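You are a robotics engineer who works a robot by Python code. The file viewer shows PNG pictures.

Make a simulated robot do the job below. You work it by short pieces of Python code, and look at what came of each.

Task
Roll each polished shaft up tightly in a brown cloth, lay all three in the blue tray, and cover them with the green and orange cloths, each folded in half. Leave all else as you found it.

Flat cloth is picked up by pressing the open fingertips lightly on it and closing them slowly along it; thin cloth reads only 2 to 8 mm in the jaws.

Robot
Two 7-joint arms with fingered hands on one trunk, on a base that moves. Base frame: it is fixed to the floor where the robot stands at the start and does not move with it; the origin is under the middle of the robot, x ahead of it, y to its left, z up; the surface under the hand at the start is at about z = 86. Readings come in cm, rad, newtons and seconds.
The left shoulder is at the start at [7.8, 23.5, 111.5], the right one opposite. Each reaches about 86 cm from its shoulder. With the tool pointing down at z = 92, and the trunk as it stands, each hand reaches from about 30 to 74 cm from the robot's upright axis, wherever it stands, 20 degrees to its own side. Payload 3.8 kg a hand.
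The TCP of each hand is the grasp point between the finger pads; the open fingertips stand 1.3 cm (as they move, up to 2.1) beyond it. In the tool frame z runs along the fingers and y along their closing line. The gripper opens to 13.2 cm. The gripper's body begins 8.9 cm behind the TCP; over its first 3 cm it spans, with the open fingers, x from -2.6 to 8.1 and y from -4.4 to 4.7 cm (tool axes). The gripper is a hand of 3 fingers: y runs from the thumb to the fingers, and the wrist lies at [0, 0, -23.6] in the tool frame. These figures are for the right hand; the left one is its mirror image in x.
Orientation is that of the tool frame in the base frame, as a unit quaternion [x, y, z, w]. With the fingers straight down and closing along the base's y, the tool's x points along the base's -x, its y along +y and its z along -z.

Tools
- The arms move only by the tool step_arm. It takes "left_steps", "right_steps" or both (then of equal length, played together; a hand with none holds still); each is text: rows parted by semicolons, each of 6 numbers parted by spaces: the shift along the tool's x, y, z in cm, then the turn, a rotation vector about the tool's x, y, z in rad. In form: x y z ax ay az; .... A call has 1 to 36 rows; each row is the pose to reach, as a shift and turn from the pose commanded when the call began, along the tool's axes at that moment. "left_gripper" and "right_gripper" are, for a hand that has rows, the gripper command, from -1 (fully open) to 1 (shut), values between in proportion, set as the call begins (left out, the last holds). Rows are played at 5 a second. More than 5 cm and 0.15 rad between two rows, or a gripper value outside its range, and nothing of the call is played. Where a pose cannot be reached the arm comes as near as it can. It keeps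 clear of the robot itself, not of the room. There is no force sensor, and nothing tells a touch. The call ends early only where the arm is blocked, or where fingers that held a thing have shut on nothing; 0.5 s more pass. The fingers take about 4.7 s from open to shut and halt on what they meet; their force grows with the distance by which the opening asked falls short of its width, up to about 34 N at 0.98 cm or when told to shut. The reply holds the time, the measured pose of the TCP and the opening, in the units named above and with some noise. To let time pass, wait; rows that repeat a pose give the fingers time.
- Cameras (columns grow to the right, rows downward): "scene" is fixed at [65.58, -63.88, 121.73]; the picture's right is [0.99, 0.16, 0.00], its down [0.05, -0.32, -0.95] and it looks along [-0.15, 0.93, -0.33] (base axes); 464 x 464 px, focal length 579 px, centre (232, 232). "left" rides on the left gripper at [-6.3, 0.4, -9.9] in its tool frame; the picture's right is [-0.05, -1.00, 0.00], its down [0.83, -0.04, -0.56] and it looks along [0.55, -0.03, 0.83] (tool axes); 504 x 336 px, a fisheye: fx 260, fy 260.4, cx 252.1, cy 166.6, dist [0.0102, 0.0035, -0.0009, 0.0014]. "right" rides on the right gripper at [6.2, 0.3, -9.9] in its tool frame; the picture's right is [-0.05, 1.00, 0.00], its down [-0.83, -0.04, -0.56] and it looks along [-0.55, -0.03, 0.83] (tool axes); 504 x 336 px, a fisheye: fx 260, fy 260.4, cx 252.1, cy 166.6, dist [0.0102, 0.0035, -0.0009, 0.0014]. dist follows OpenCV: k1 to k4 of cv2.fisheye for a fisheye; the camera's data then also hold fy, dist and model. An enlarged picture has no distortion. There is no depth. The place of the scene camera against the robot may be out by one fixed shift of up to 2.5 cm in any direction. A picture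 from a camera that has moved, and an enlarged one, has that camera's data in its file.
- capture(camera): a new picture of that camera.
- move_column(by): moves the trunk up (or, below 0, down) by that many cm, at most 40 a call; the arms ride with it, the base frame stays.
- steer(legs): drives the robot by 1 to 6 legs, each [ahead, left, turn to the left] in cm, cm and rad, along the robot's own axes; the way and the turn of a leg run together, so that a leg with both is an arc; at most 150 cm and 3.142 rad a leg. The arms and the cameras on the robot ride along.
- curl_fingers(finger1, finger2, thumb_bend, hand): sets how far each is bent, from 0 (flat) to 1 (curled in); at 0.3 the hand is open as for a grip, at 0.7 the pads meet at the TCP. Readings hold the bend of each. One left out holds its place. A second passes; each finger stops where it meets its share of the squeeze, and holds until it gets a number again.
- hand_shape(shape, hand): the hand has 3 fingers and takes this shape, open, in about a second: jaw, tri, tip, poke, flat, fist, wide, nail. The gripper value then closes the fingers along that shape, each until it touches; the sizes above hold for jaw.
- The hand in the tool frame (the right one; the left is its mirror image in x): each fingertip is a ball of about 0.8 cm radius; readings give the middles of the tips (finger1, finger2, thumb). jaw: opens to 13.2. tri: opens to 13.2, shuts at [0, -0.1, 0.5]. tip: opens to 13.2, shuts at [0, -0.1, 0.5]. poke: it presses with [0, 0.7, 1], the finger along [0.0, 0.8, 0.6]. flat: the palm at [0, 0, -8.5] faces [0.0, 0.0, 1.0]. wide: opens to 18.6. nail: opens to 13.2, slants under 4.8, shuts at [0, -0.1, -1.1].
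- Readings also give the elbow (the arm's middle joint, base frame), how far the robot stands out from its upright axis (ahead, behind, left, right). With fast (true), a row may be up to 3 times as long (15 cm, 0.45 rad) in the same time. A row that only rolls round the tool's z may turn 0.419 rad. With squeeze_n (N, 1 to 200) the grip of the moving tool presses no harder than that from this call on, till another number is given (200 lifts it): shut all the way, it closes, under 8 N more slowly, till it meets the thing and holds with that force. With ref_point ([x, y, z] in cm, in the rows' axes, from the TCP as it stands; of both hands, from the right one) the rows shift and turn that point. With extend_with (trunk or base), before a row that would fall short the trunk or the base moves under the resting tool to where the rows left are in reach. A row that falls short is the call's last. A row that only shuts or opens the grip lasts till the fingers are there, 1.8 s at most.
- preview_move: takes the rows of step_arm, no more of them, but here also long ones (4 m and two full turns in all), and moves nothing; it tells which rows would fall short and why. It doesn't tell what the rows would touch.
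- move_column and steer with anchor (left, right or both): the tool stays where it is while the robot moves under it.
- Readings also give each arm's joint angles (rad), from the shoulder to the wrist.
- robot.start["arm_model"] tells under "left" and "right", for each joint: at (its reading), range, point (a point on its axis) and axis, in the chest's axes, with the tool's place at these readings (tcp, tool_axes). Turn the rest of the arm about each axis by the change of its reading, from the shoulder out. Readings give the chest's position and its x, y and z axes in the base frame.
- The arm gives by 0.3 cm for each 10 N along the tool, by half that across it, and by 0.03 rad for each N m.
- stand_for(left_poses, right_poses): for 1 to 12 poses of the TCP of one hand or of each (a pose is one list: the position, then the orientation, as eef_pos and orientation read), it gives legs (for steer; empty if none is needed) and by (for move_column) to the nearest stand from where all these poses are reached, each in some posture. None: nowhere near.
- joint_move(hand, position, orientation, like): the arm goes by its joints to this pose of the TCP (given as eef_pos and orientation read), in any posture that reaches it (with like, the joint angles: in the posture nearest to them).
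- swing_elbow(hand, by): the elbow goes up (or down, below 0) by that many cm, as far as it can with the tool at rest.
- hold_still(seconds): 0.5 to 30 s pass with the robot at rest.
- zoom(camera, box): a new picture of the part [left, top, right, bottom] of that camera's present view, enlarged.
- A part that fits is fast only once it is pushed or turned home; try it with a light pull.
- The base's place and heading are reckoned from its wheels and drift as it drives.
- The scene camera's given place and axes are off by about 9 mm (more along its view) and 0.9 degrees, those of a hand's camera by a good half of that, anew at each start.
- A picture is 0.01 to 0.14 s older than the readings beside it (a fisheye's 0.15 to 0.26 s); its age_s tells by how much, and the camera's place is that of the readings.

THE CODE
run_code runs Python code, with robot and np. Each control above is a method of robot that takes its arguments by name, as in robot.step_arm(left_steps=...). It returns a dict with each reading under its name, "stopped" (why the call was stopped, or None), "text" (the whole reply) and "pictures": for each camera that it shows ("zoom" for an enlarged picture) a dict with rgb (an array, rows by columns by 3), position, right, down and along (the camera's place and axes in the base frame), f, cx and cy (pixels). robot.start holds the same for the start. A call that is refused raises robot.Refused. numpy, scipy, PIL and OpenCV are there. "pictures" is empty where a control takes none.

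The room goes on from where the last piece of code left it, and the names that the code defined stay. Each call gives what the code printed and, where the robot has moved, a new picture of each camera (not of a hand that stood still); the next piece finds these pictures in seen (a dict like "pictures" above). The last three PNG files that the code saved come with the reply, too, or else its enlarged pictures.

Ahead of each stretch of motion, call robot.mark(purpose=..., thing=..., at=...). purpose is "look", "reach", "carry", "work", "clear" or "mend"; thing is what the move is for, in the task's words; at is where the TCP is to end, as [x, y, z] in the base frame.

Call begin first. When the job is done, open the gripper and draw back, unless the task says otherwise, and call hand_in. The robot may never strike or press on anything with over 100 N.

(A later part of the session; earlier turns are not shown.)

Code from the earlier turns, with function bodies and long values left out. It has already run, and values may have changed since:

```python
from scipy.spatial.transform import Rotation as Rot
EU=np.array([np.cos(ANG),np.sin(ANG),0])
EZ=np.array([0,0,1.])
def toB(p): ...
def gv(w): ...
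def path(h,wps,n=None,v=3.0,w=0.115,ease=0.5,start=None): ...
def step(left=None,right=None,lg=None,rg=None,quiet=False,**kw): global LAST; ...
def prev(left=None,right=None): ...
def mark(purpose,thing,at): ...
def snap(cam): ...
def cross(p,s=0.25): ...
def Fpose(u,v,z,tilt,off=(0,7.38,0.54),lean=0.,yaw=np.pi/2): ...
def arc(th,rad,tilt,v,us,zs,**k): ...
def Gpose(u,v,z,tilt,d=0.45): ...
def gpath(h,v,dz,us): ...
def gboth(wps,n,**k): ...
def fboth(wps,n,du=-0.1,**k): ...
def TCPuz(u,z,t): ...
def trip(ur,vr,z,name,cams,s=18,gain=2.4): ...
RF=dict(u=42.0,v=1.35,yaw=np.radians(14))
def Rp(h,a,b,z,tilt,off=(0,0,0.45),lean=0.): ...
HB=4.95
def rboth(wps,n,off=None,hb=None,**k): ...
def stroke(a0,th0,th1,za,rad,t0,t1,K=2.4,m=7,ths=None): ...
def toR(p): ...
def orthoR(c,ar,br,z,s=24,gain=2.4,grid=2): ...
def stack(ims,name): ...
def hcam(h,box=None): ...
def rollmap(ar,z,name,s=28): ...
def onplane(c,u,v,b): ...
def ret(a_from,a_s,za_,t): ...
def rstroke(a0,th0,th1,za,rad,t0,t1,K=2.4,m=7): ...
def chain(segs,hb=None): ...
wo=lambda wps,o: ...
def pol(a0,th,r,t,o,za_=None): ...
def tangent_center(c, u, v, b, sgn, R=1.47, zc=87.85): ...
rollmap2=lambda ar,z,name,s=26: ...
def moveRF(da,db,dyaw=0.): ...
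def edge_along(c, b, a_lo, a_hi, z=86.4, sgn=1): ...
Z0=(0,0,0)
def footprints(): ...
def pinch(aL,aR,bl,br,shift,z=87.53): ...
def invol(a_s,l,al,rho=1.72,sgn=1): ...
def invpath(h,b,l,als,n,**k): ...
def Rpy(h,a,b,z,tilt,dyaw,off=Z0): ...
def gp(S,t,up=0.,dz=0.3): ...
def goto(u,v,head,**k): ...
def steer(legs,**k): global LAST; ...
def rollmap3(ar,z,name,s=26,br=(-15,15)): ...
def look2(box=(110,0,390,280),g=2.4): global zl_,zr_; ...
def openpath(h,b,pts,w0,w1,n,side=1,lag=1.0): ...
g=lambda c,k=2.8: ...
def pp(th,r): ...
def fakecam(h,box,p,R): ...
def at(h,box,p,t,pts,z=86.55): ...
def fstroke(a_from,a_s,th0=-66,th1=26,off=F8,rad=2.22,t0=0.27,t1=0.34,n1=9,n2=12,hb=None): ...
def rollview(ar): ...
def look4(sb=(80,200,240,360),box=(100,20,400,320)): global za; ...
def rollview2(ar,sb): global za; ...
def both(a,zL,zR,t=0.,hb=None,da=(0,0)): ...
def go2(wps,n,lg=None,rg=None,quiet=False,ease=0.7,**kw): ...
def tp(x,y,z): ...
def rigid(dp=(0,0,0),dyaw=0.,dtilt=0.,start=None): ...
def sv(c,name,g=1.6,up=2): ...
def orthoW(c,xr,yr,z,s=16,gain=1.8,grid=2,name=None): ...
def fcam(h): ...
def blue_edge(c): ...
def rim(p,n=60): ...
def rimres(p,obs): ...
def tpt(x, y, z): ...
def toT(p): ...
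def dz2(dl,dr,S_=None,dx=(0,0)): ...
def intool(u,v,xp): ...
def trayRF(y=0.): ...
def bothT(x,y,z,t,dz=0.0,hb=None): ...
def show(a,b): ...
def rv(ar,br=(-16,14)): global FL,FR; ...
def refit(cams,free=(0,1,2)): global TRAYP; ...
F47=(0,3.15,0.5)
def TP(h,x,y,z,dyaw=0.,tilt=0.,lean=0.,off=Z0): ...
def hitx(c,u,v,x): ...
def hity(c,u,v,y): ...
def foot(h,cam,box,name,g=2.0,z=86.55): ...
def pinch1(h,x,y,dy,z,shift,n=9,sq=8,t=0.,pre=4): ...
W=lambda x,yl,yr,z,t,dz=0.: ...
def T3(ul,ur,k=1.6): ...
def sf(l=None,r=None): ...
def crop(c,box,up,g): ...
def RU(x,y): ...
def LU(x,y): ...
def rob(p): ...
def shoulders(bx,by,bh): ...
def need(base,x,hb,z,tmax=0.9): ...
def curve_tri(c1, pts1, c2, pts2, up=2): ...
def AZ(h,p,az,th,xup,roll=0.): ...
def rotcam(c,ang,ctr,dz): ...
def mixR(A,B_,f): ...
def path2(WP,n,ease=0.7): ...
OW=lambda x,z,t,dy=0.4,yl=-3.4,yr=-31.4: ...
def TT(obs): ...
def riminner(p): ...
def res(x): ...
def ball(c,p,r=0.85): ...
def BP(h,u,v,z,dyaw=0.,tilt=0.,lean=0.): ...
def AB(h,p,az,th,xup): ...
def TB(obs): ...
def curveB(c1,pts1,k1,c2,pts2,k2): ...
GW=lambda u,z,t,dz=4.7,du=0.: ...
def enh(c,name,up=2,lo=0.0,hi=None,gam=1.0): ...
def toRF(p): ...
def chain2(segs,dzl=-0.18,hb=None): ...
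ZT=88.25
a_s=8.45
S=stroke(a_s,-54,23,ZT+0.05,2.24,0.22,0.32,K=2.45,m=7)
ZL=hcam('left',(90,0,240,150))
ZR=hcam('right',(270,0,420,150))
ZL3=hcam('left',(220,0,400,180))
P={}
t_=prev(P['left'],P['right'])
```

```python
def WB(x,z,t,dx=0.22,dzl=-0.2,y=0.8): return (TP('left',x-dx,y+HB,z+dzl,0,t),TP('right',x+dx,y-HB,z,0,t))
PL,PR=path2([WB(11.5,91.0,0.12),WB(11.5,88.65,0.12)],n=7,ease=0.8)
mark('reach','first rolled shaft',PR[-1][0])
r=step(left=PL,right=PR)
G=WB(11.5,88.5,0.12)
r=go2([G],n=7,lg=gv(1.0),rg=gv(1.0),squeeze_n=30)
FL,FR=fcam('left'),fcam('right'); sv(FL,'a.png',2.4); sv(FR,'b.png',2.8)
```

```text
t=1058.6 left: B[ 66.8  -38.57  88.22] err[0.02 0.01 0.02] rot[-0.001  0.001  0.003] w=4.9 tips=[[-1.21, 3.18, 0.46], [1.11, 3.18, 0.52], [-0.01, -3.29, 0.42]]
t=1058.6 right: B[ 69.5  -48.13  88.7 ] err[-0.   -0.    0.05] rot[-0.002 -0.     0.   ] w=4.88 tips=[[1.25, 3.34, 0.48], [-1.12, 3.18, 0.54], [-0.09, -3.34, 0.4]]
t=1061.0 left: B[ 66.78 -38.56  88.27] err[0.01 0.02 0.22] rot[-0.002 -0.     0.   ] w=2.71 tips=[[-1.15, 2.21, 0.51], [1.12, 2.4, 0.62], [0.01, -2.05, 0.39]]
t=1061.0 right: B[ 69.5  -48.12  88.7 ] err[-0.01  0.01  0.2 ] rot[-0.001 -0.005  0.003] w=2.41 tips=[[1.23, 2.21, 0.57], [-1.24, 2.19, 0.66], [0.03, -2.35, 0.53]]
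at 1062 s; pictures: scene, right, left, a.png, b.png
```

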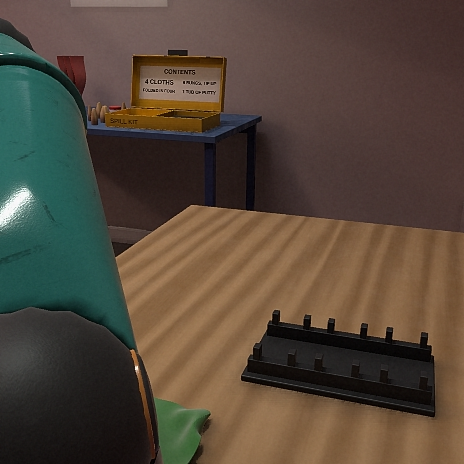

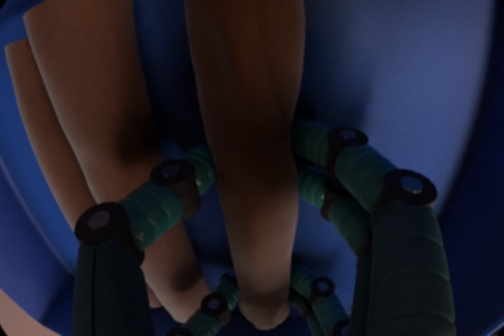

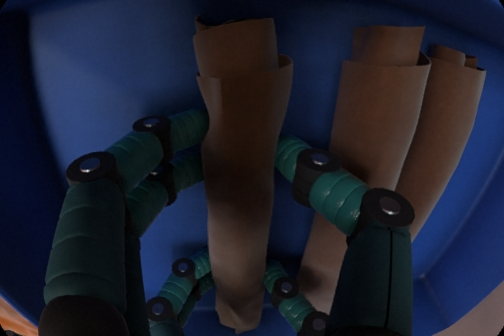

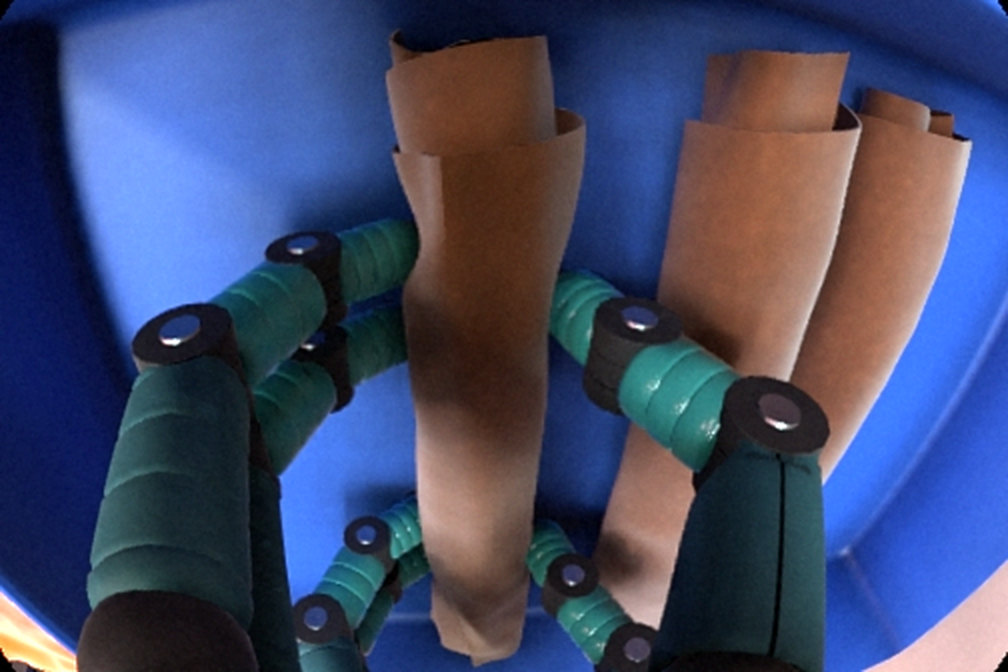

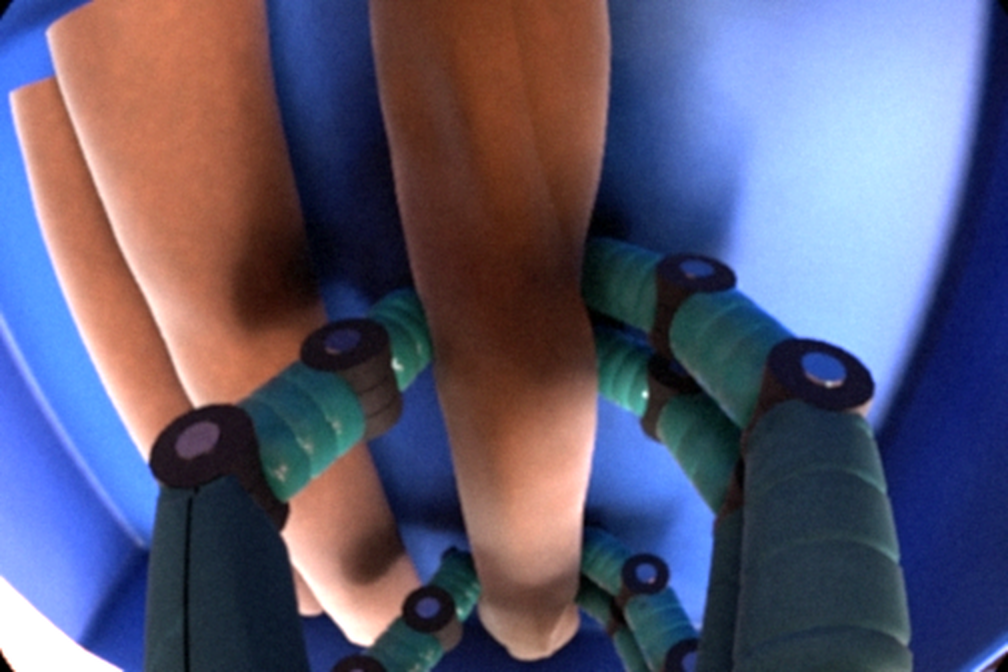

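```python
PL,PR=path2([WB(11.2,89.6,0.11),WB(8.0,89.6,0.03),WB(6.8,88.4,0.0)],n=11,ease=0.8)
mark('carry','first rolled shaft, back for a last turn',PR[-1][0])
r=step(left=PL,right=PR)
if r['left_grip_width']>2 and r['right_grip_width']>2:
    r=go2([WB(6.8,88.4,0.0)],n=5,lg=gv(4.75),rg=gv(4.85),ease=0.1,squeeze_n=200)
FL,FR=fcam('left'),fcam('right'); sv(FL,'a.png',2.4); sv(FR,'b.png',2.8)
stack([orthoR(c,(1,18),(-15,14),88.4,s=30,gain=2.8,grid=1) for c in(FL,FR)],'c.png')
```

```text
t=1065.6 left: B[ 62.28 -39.62  88.22] err[0.09 0.01 0.27] rot[ 0.    -0.003 -0.001] w=2.69 tips=[[-1.15, 2.21, 0.51], [1.12, 2.4, 0.62], [0.01, -2.05, 0.39]]
t=1065.6 right: B[ 65.03 -49.21  88.61] err[ 0.1  -0.03  0.21] rot[-0.006 -0.003 -0.001] w=2.42 tips=[[1.23, 2.21, 0.57], [-1.24, 2.19, 0.66], [-0.02, -2.23, 0.44]]
t=1067.6 left: B[ 62.16 -39.63  87.92] err[-0.03 -0.   -0.03] rot[ 0.001 -0.001 -0.001] w=4.81 tips=[[-1.24, 3.14, 0.48], [1.25, 3.15, 0.51], [-0.03, -3.37, 0.3]]
t=1067.6 right: B[ 64.94 -49.19  88.41] err[ 0.01 -0.02  0.01] rot[-0.006 -0.003 -0.004] w=4.98 tips=[[1.12, 3.23, 0.52], [-1.22, 3.17, 0.47], [-0.03, -3.42, 0.35]]
at 1068 s; pictures: scene, right, left, a.png, b.png, c.png
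```

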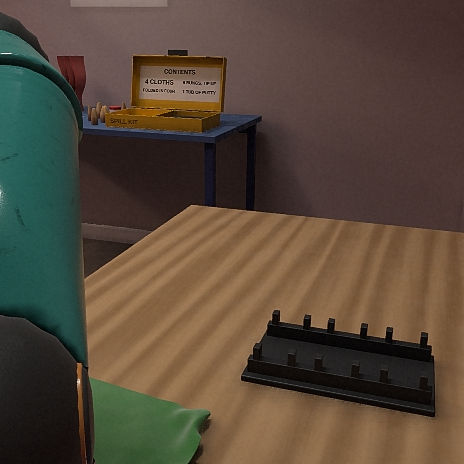

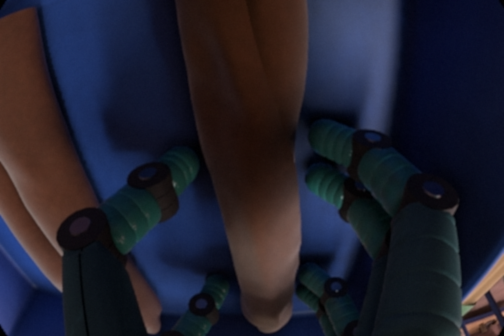

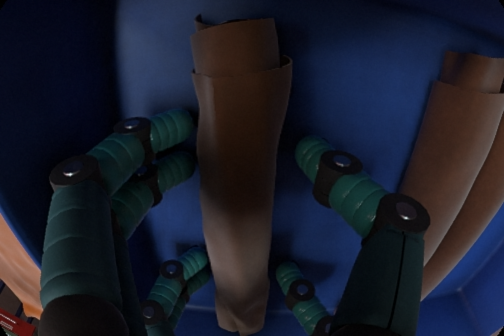

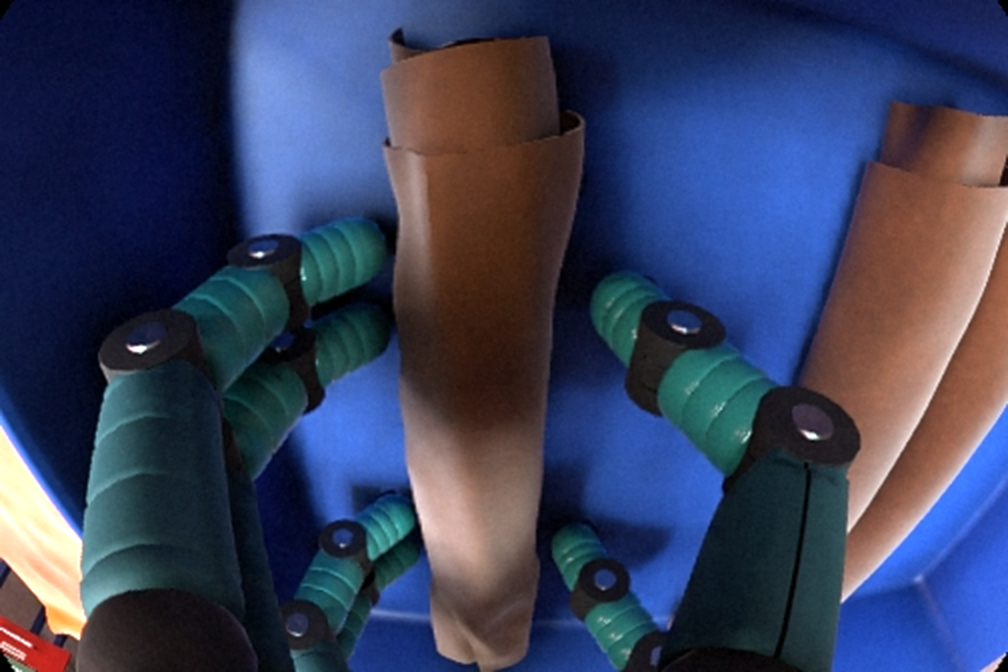

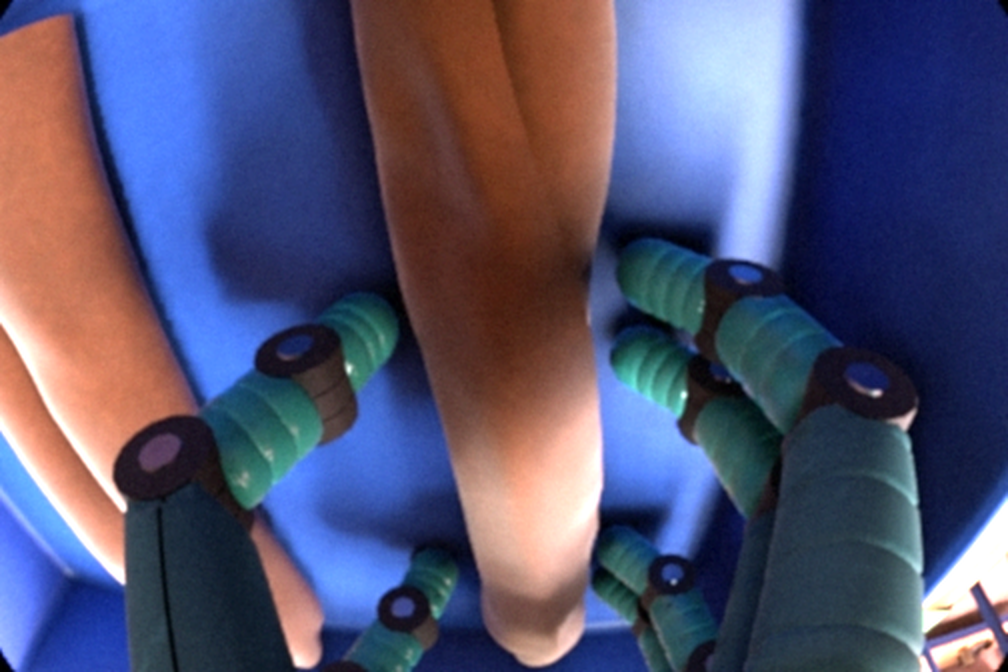

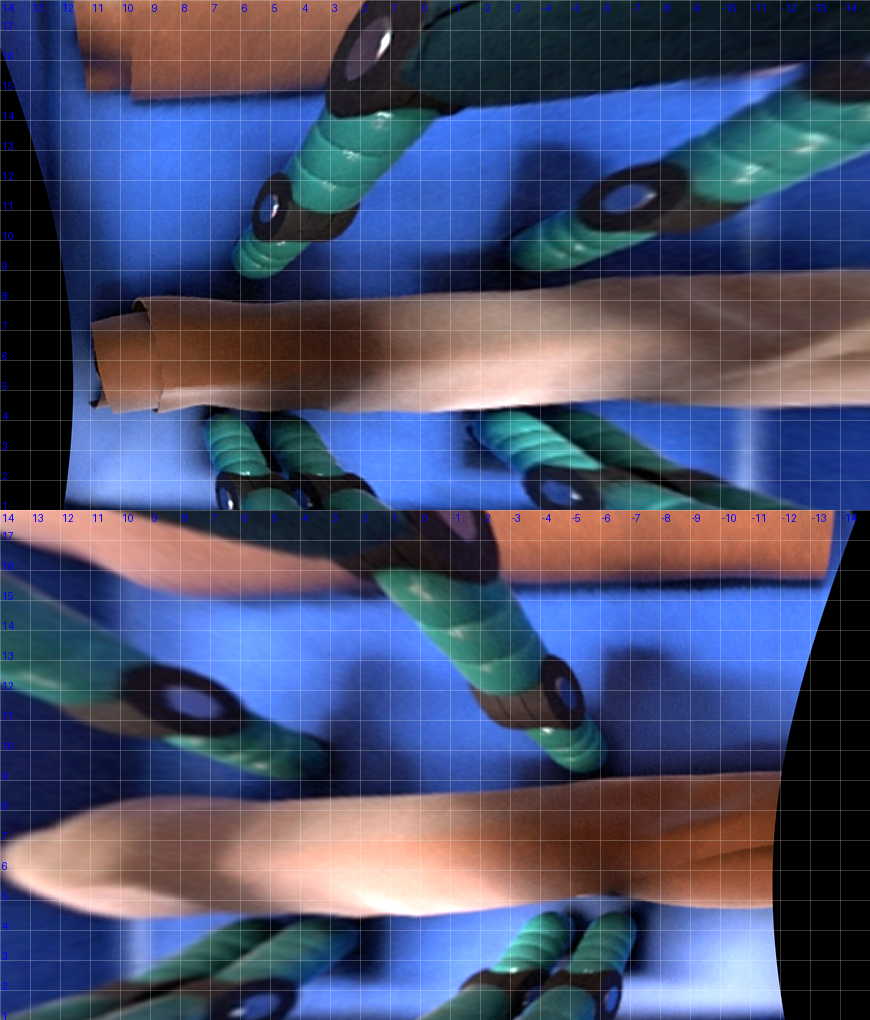

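```python
def setRF(x,y,dy):
    trayRF(y); RF['yaw']+=dy
    q=toB(tpt(x,y,0)-x*(Rot.from_rotvec(RF['yaw']*EZ).as_matrix()@EU)); RF.update(u=float(q[0]),v=float(q[1]))
setRF(6.55,0.8,0.05); a_s=6.55; ZT=88.22
S=stroke(a_s,-46,25,ZT+0.05,2.24,0.22,0.32,K=2.45,m=6); print(np.round(S,2))
P=chain2([(wo([(3.6,89.1,0.06),(4.0,ZT+2.0,0.16),S[0]],F47),7,dict(ease=0.5)),(wo(S[1:],F47),11,dict(ease=0.6))],dzl=-0.17)
for p,R_ in P['left'][:9]: print(toT(p+R_@np.array(F47)).round(2),toT(p+R_@np.array([0,-3.35,0.35])).round(2),toT(p+R_@np.array([0,5.15,-4.7])).round(2))
t_=prev(P['left'],P['right'])
if 'every row is in reach' in t_:
    mark('work','first rolled shaft: roll its edge under',P['right'][-1][0])
    r=step(left=P['left'],right=P['right'])
    FL,FR=fcam('left'),fcam('right'); sv(FL,'a.png',2.2); sv(FR,'b.png',2.6)
    trayRF(0); stack([orthoR(c,(3,22),(-15,15),88.4,s=28,gain=2.6,grid=1) for c in(FL,FR)],'c.png')
```

```text
[[ 4.94 89.83  0.22]
 [ 5.98 90.17  0.24]
 [ 7.09 90.41  0.26]
 [ 8.24 90.51  0.28]
 [ 9.41 90.51  0.3 ]
 [10.58 90.4   0.32]]
[ 3.28  5.73 87.85] [ 9.77  5.82 88.12] [ 1.18  5.69 93.01]
[ 3.25  5.66 88.39] [ 9.73  5.9  88.82] [ 1.03  5.58 93.49]
[ 3.29  5.62 88.97] [ 9.75  5.94 89.64] [ 0.88  5.5  93.99]
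[ 3.44  5.63 89.6 ] [ 9.87  5.95 90.54] [ 0.83  5.5  94.52]
[ 3.68  5.64 89.79] [10.06  5.96 90.99] [ 0.86  5.5  94.6 ]
[ 4.14  5.66 89.64] [10.48  5.98 91.05] [ 1.17  5.51 94.35]
[ 4.6   5.69 89.41] [10.9   6.   90.97] [ 1.51  5.53 94.04]
[ 4.86  5.7  89.51] [11.16  6.01 91.11] [ 1.75  5.54 94.13]
[ 5.26  5.72 89.65] [11.54  6.03 91.29] [ 2.12  5.56 94.24]
every row is in reach
t=1071.7 left: B[ 68.48 -37.78  91.53] err[-0.04  0.05  0.09] rot[-0.003  0.005  0.001] w=4.77 tips=[[-1.22, 3.1, 0.54], [1.27, 2.99, 0.56], [-0.03, -3.37, 0.3]]
t=1071.7 right: B[ 71.37 -47.33  92.18] err[0.06 0.03 0.32] rot[ 0.    -0.     0.004] w=4.96 tips=[[1.12, 3.23, 0.52], [-1.22, 3.17, 0.47], [-0.03, -3.42, 0.35]]
at 1072 s; pictures: scene, right, left, a.png, b.png, c.png
```

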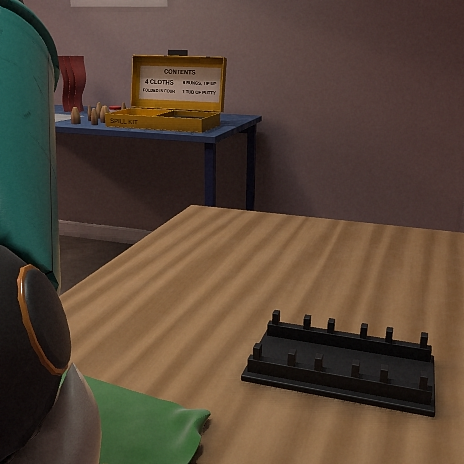

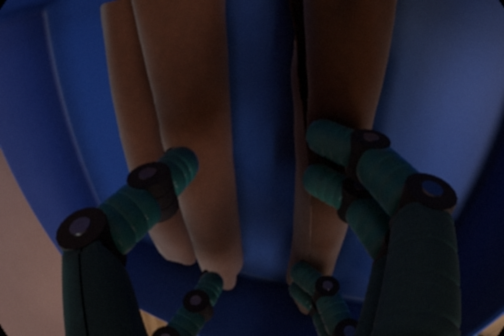

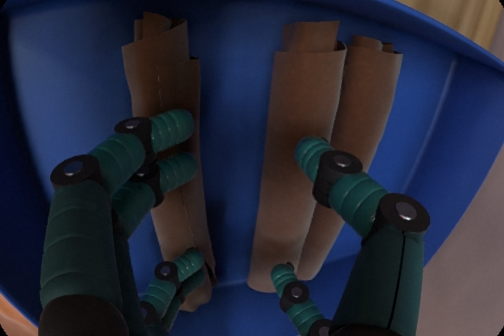

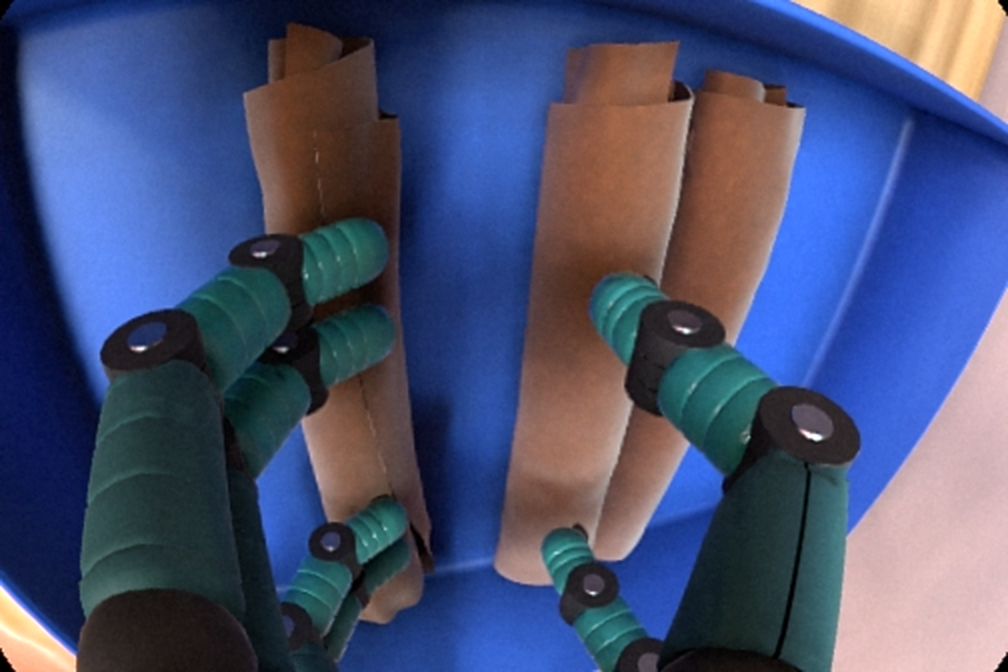

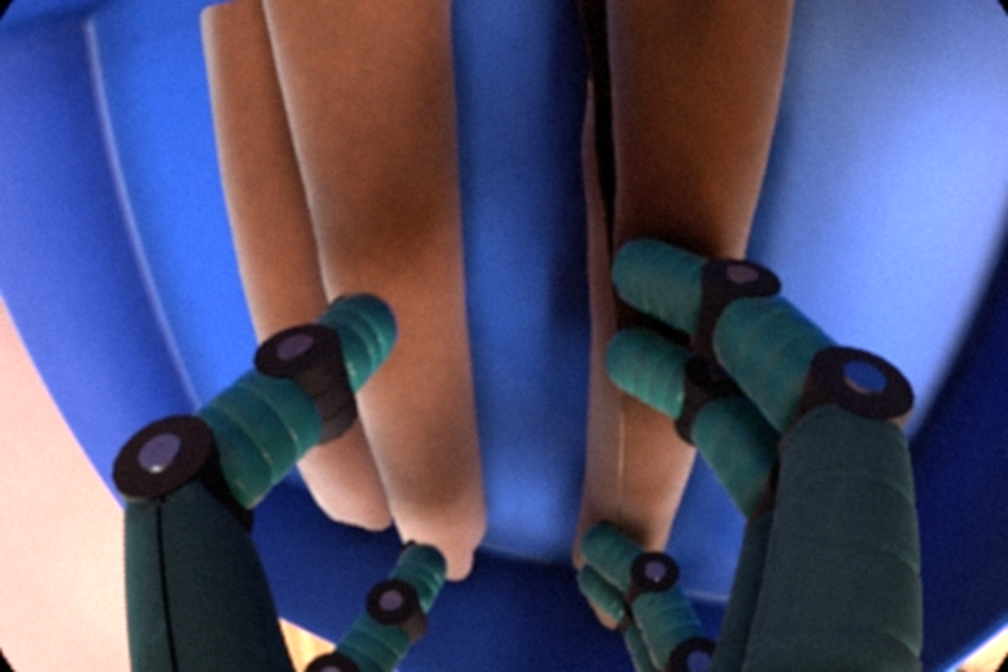

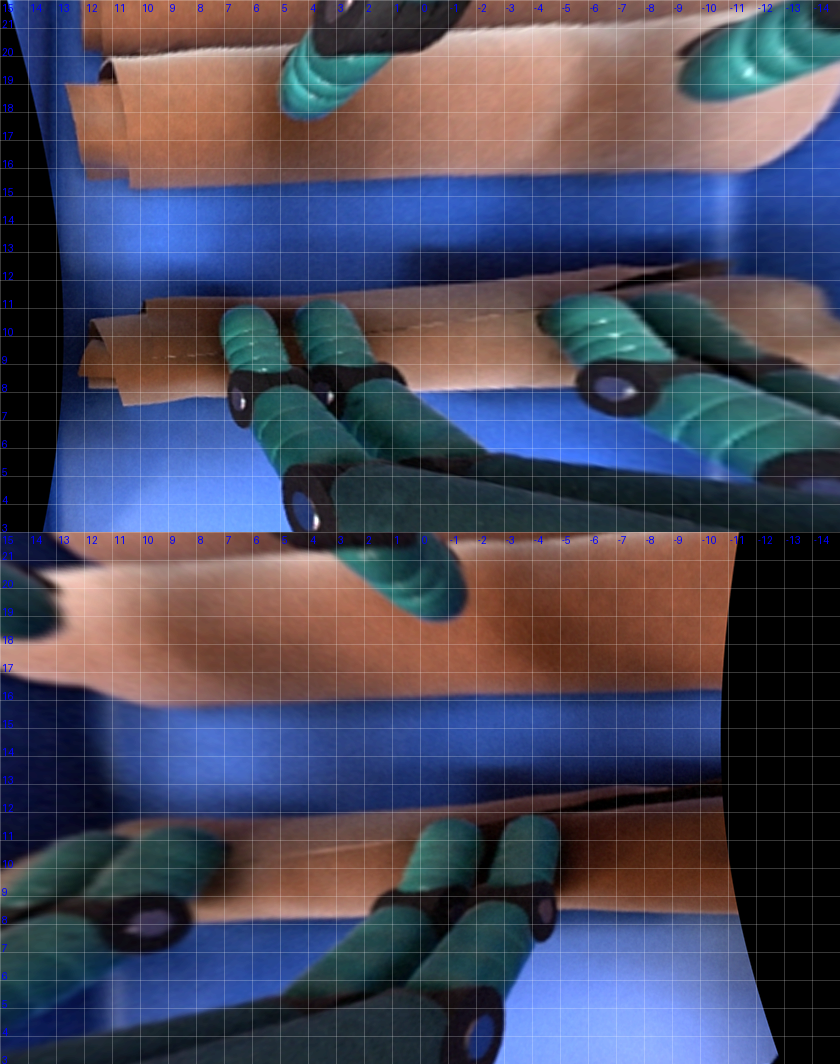

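```python
setRF(9.72,1.0,0.055); a_s=9.72; ZT=88.24
S=stroke(a_s,-62,30,ZT+0.05,2.24,0.30,0.37,K=2.45,m=7); print(np.round(S,2))
P=chain2([(wo([(10.5,ZT+3.5,0.32),(a_s-1.0,ZT+3.5,0.31),(a_s-2.65,ZT+2.0,0.30),S[0]],F47),8,dict(ease=0.5)),(wo(S[1:],F47),13,dict(ease=0.6))],dzl=-0.17)
t_=prev(P['left'],P['right'])
if 'every row is in reach' in t_:
    mark('work','first rolled shaft: roll its edge under, up against the second',P['right'][-1][0])
    r=step(left=P['left'],right=P['right'])
    FL,FR=fcam('left'),fcam('right'); sv(FL,'a.png',2.2); sv(FR,'b.png',2.6)
    trayRF(0); stack([orthoR(c,(6,28),(-15,15),88.4,s=26,gain=2.6,grid=1) for c in(FL,FR)],'c.png')
```

```text
[[ 7.74 89.34  0.3 ]
 [ 8.75 89.83  0.31]
 [ 9.87 90.2   0.32]
 [11.07 90.44  0.34]
 [12.32 90.53  0.35]
 [13.58 90.52  0.36]
 [14.83 90.33  0.37]]
every row is in reach
t=1076.4 left: B[ 72.44 -36.6   91.59] err[-0.07  0.03  0.07] rot[-0.003  0.004  0.002] w=4.82 tips=[[-1.22, 3.1, 0.54], [1.21, 3.22, 0.48], [-0.03, -3.37, 0.3]]
t=1076.4 right: B[ 75.38 -46.14  92.22] err[0.04 0.   0.28] rot[-0.     0.004 -0.   ] w=4.96 tips=[[1.12, 3.23, 0.52], [-1.22, 3.17, 0.47], [-0.03, -3.42, 0.35]]
at 1076 s; pictures: scene, right, left, a.png, b.png, c.png
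```

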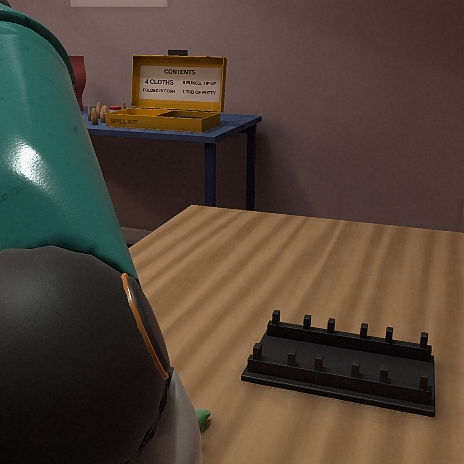

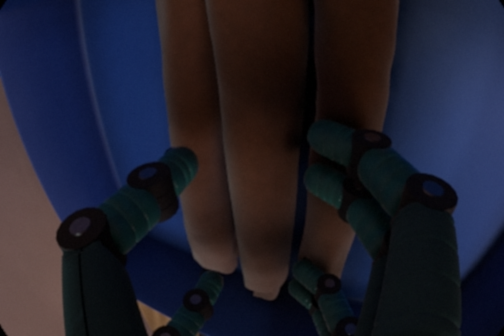

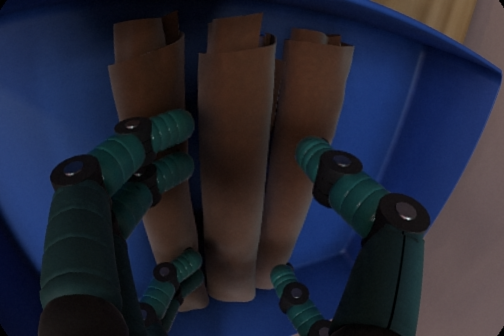

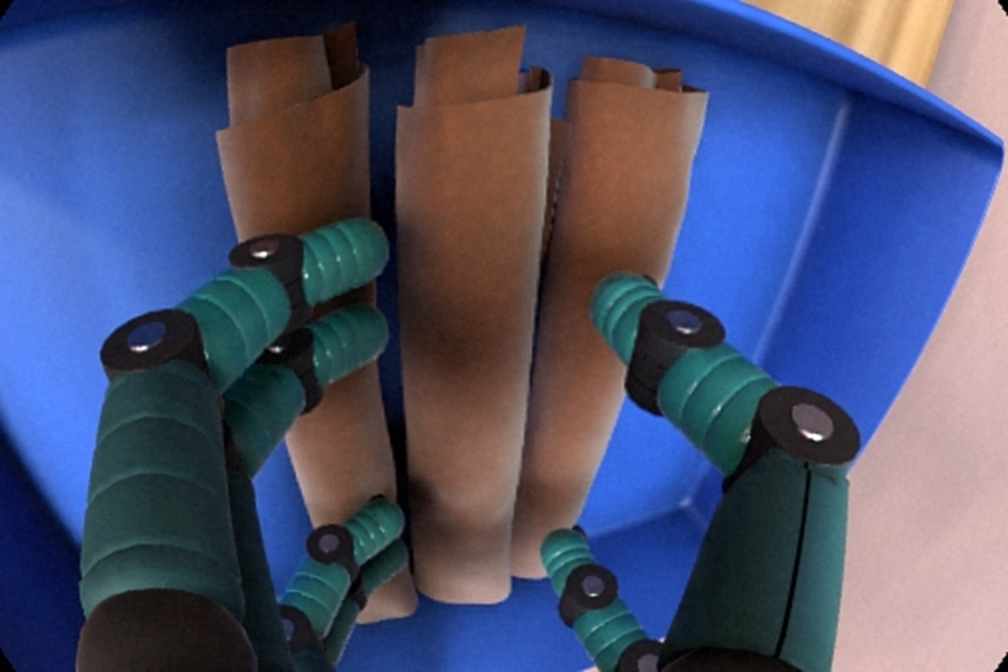

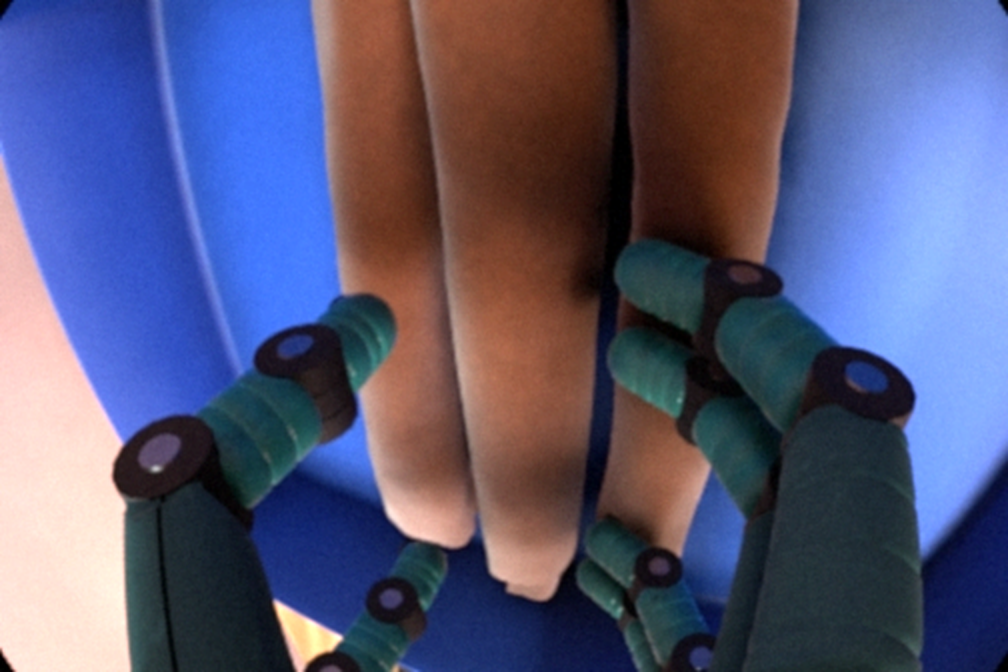

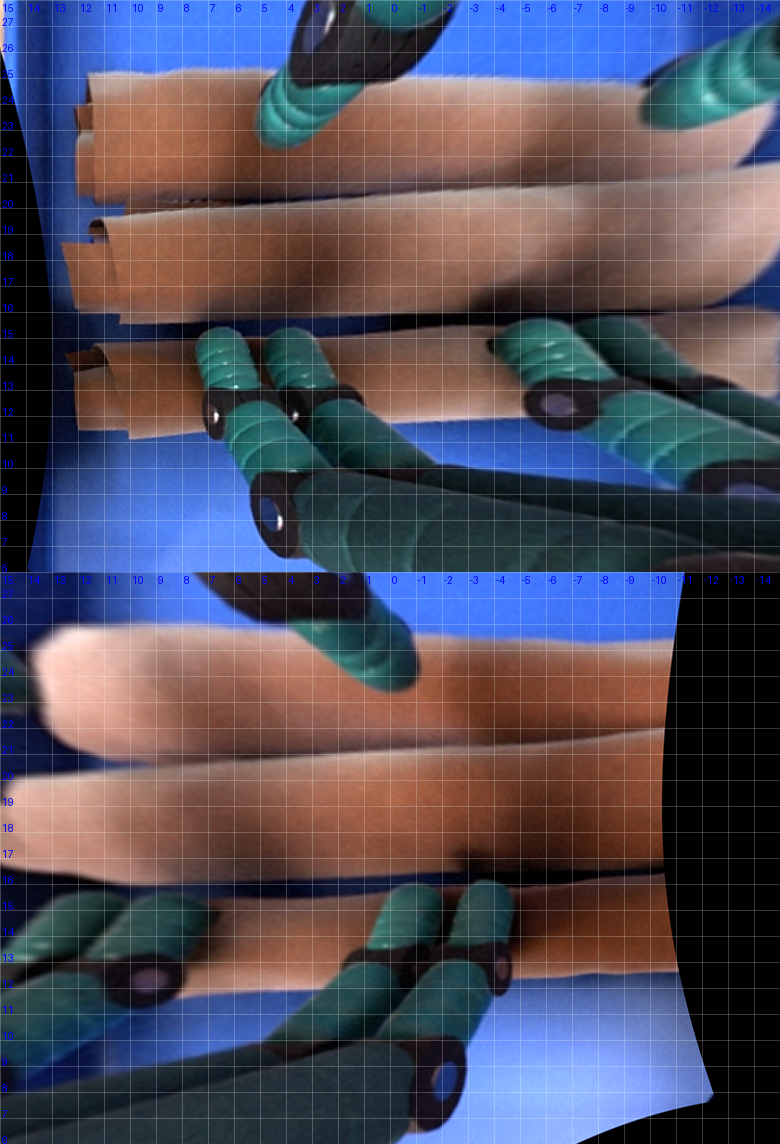

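```python
P={}
for h,sg,dz in(('left',1,-0.17),('right',-1,0)):
    P[h]=path(h,[Rp(h,14.9,sg*HB,92.2+dz,0.36,F47),TP(h,17.5,sg*6.2,101.0,0,0.15)],n=9,ease=0.7)
mark('clear','three rolled shafts in the blue tray',P['right'][-1][0])
r=step(left=P['left'],right=P['right'])
FL,FR=fcam('left'),fcam('right')
ZL=hcam('left',(100,0,340,240)); ZR=hcam('right',(170,0,410,240))
enh(ZL,'a.png',2.2); enh(ZR,'b.png',2.2)
trayRF(0); stack([orthoR(c,(8,30),(-16,16),88.6,s=24,gain=2.6) for c in(FL,FR)],'c.png')
```

```text
t=1078.7 left: B[ 72.69 -36.71 100.72] err[-0.04  0.04 -0.03] rot[ 0.001 -0.     0.   ] w=4.79 tips=[[-1.22, 3.1, 0.54], [1.24, 3.2, 0.5], [-0.03, -3.37, 0.3]]
t=1078.7 right: B[ 75.55 -48.84 101.  ] err[-0.05  0.01  0.  ] rot[-0.003  0.001 -0.001] w=4.97 tips=[[1.15, 3.31, 0.59], [-1.17, 3.29, 0.59], [-0.03, -3.42, 0.35]]
at 1079 s; pictures: scene, right, left, a.png, b.png, c.png
```

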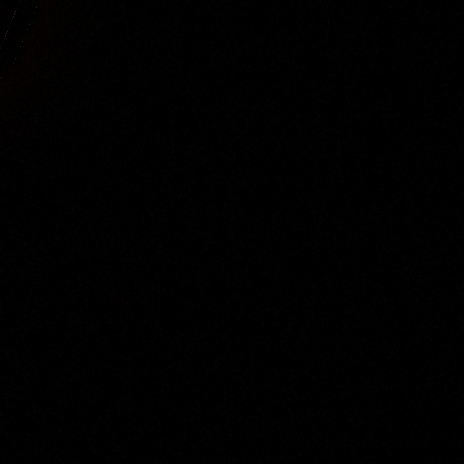

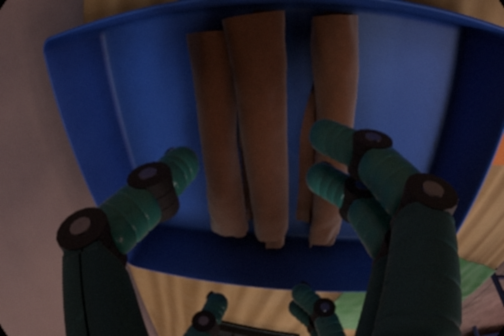

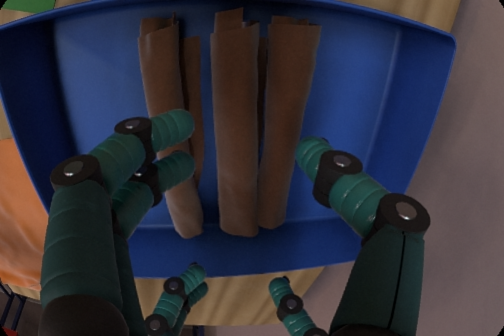

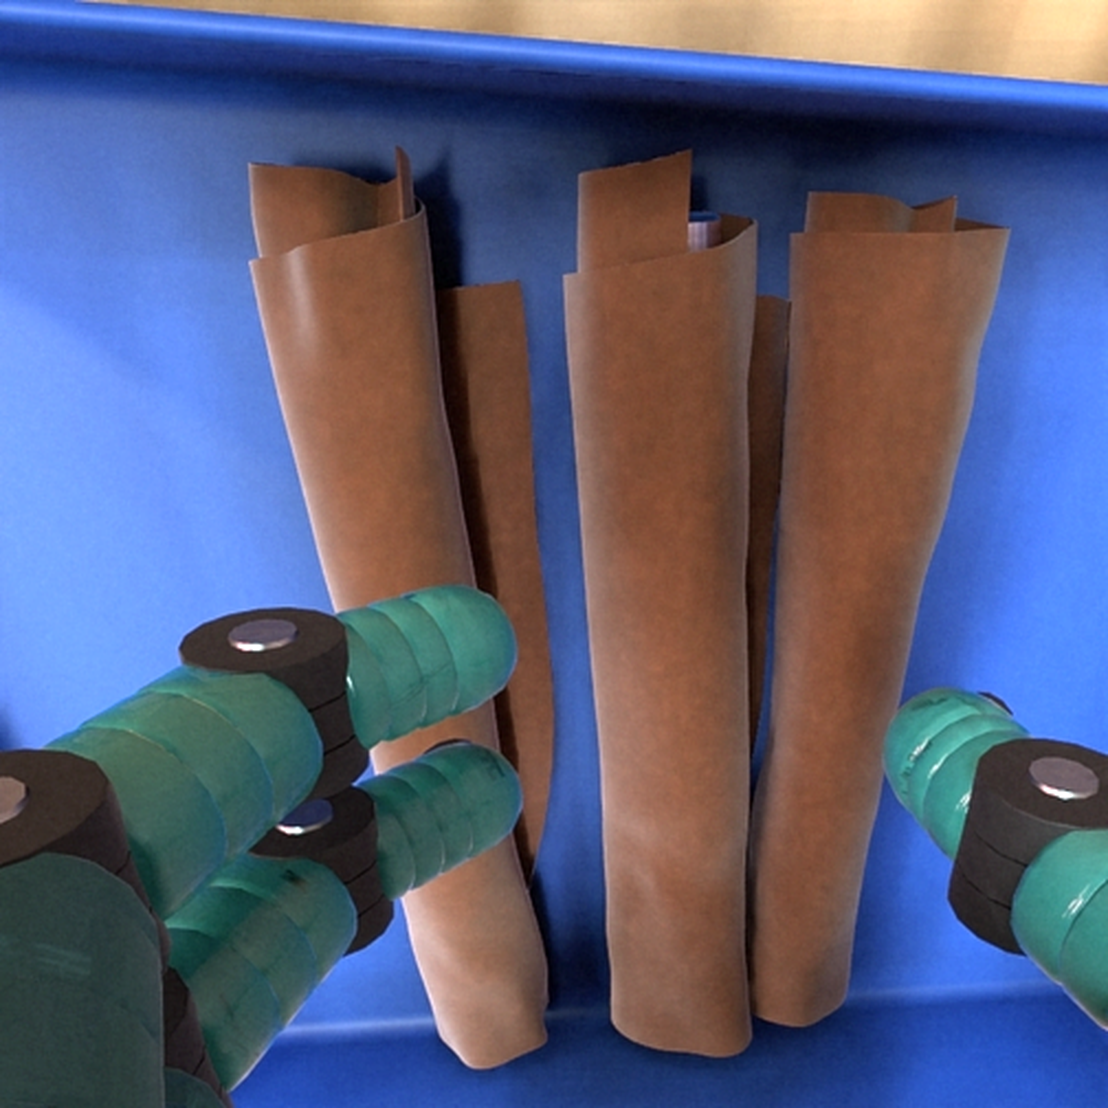

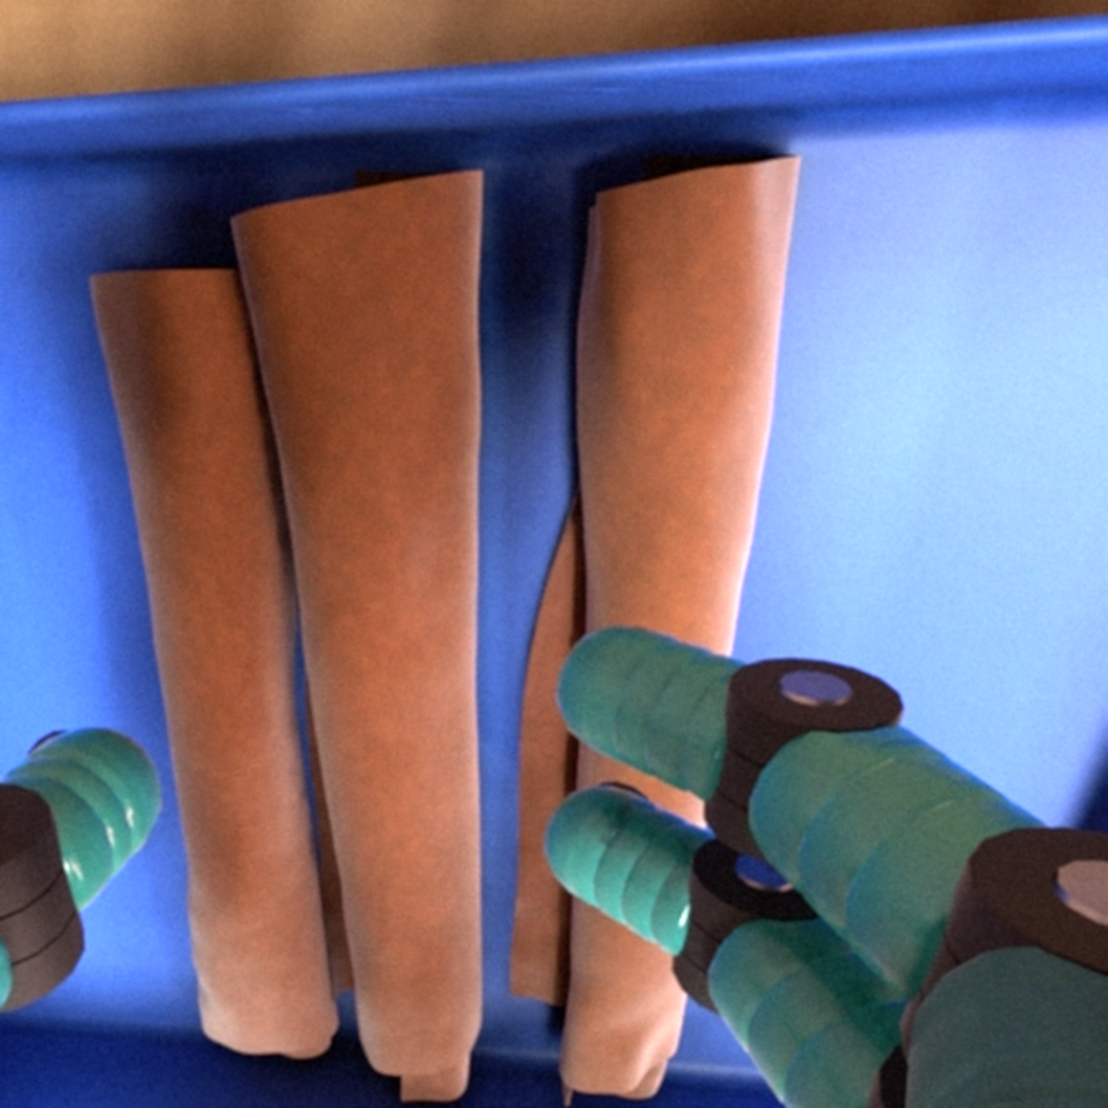

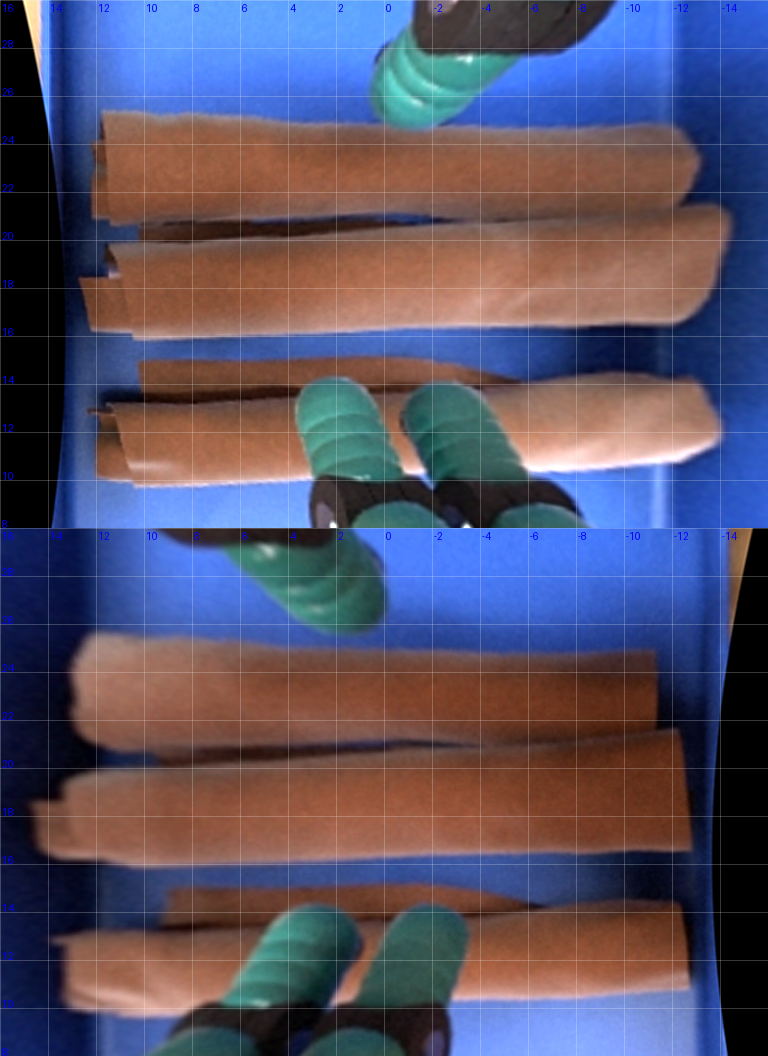

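```python
import time
time.sleep(2.0)
FL2,FR2=fcam('left'),fcam('right')
stack([orthoR(c,(8,28),(-16,16),88.6,s=28,gain=2.6,grid=1) for c in(FL,FL2)],'c.png')
print(robot.capture(camera='left')['text'][:200])
```

```text
taken
at 1079 s; pictures: c.png
```

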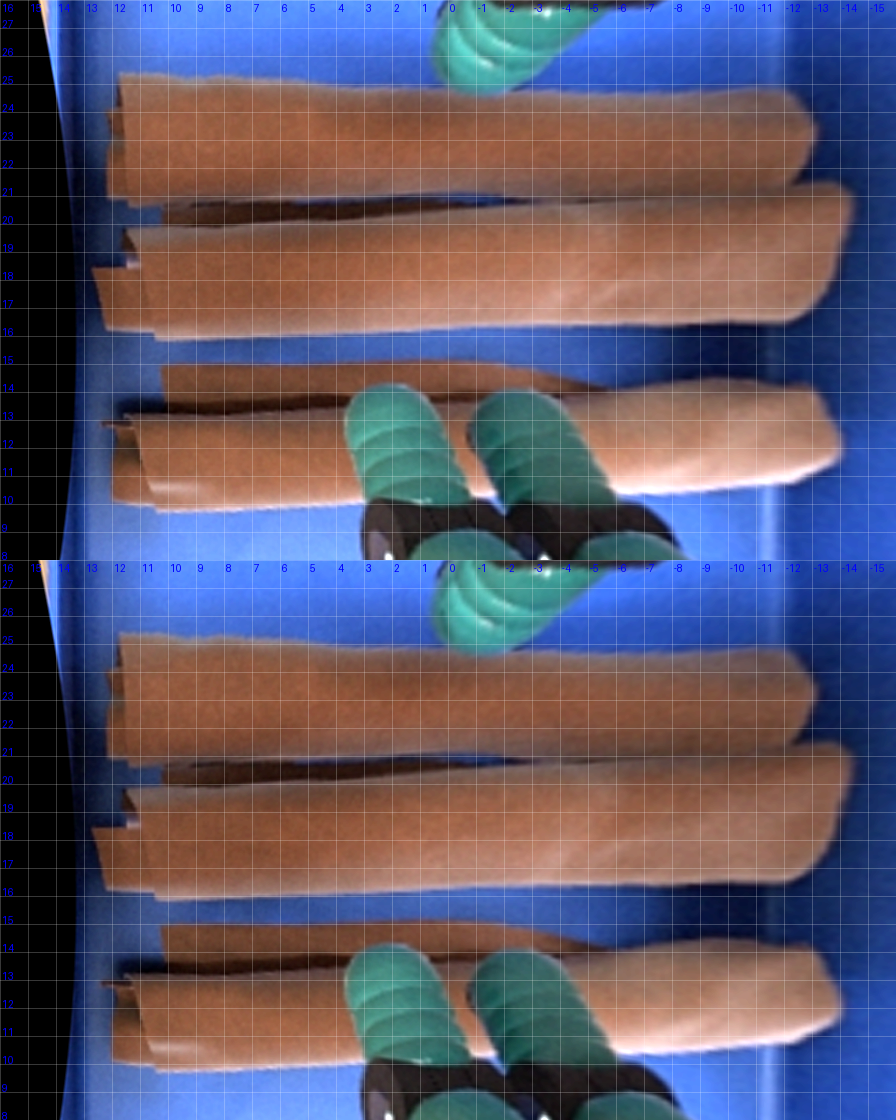

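```python
setRF(11.85,0.9,0.047); a_s=11.85; ZT=88.26
S=stroke(a_s,-62,-2,ZT+0.05,2.24,0.28,0.33,K=2.45,m=6); print(np.round(S,2))
P=chain2([(wo([(10.3,95.0,0.22),(a_s-2.8,ZT+2.3,0.27),S[0]],F47),10,dict(ease=0.6)),(wo(S[1:],F47),11,dict(ease=0.8))],dzl=-0.17)
t_=prev(P['left'],P['right'])
if 'every row is in reach' in t_:
    mark('mend','first rolled shaft: it went back 2 cm, roll it up against the second',P['right'][-1][0])
    r=step(left=P['left'],right=P['right'])
    FL,FR=fcam('left'),fcam('right'); sv(FL,'a.png',2.2); sv(FR,'b.png',2.6)
    trayRF(0); stack([orthoR(c,(6,28),(-15,15),88.4,s=26,gain=2.6,grid=1) for c in(FL,FR)],'c.png')
```

```text
[[ 9.87 89.36  0.28]
 [10.65 89.75  0.29]
 [11.5  90.08  0.3 ]
 [12.41 90.32  0.31]
 [13.36 90.48  0.32]
 [14.34 90.55  0.33]]
every row is in reach
t=1083.4 left: B[ 72.12 -36.95  91.77] err[-0.07  0.04  0.15] rot[0.    0.004 0.   ] w=4.66 tips=[[-1.22, 3.1, 0.54], [1.11, 2.93, 0.5], [-0.03, -3.37, 0.3]]
t=1083.4 right: B[ 74.91 -46.55  92.35] err[-0.04 -0.03  0.31] rot[ 0.001  0.007 -0.003] w=4.92 tips=[[1.23, 3.1, 0.45], [-1.21, 3.03, 0.48], [-0.03, -3.42, 0.35]]
at 1084 s; pictures: scene, right, left, a.png, b.png, c.png
```

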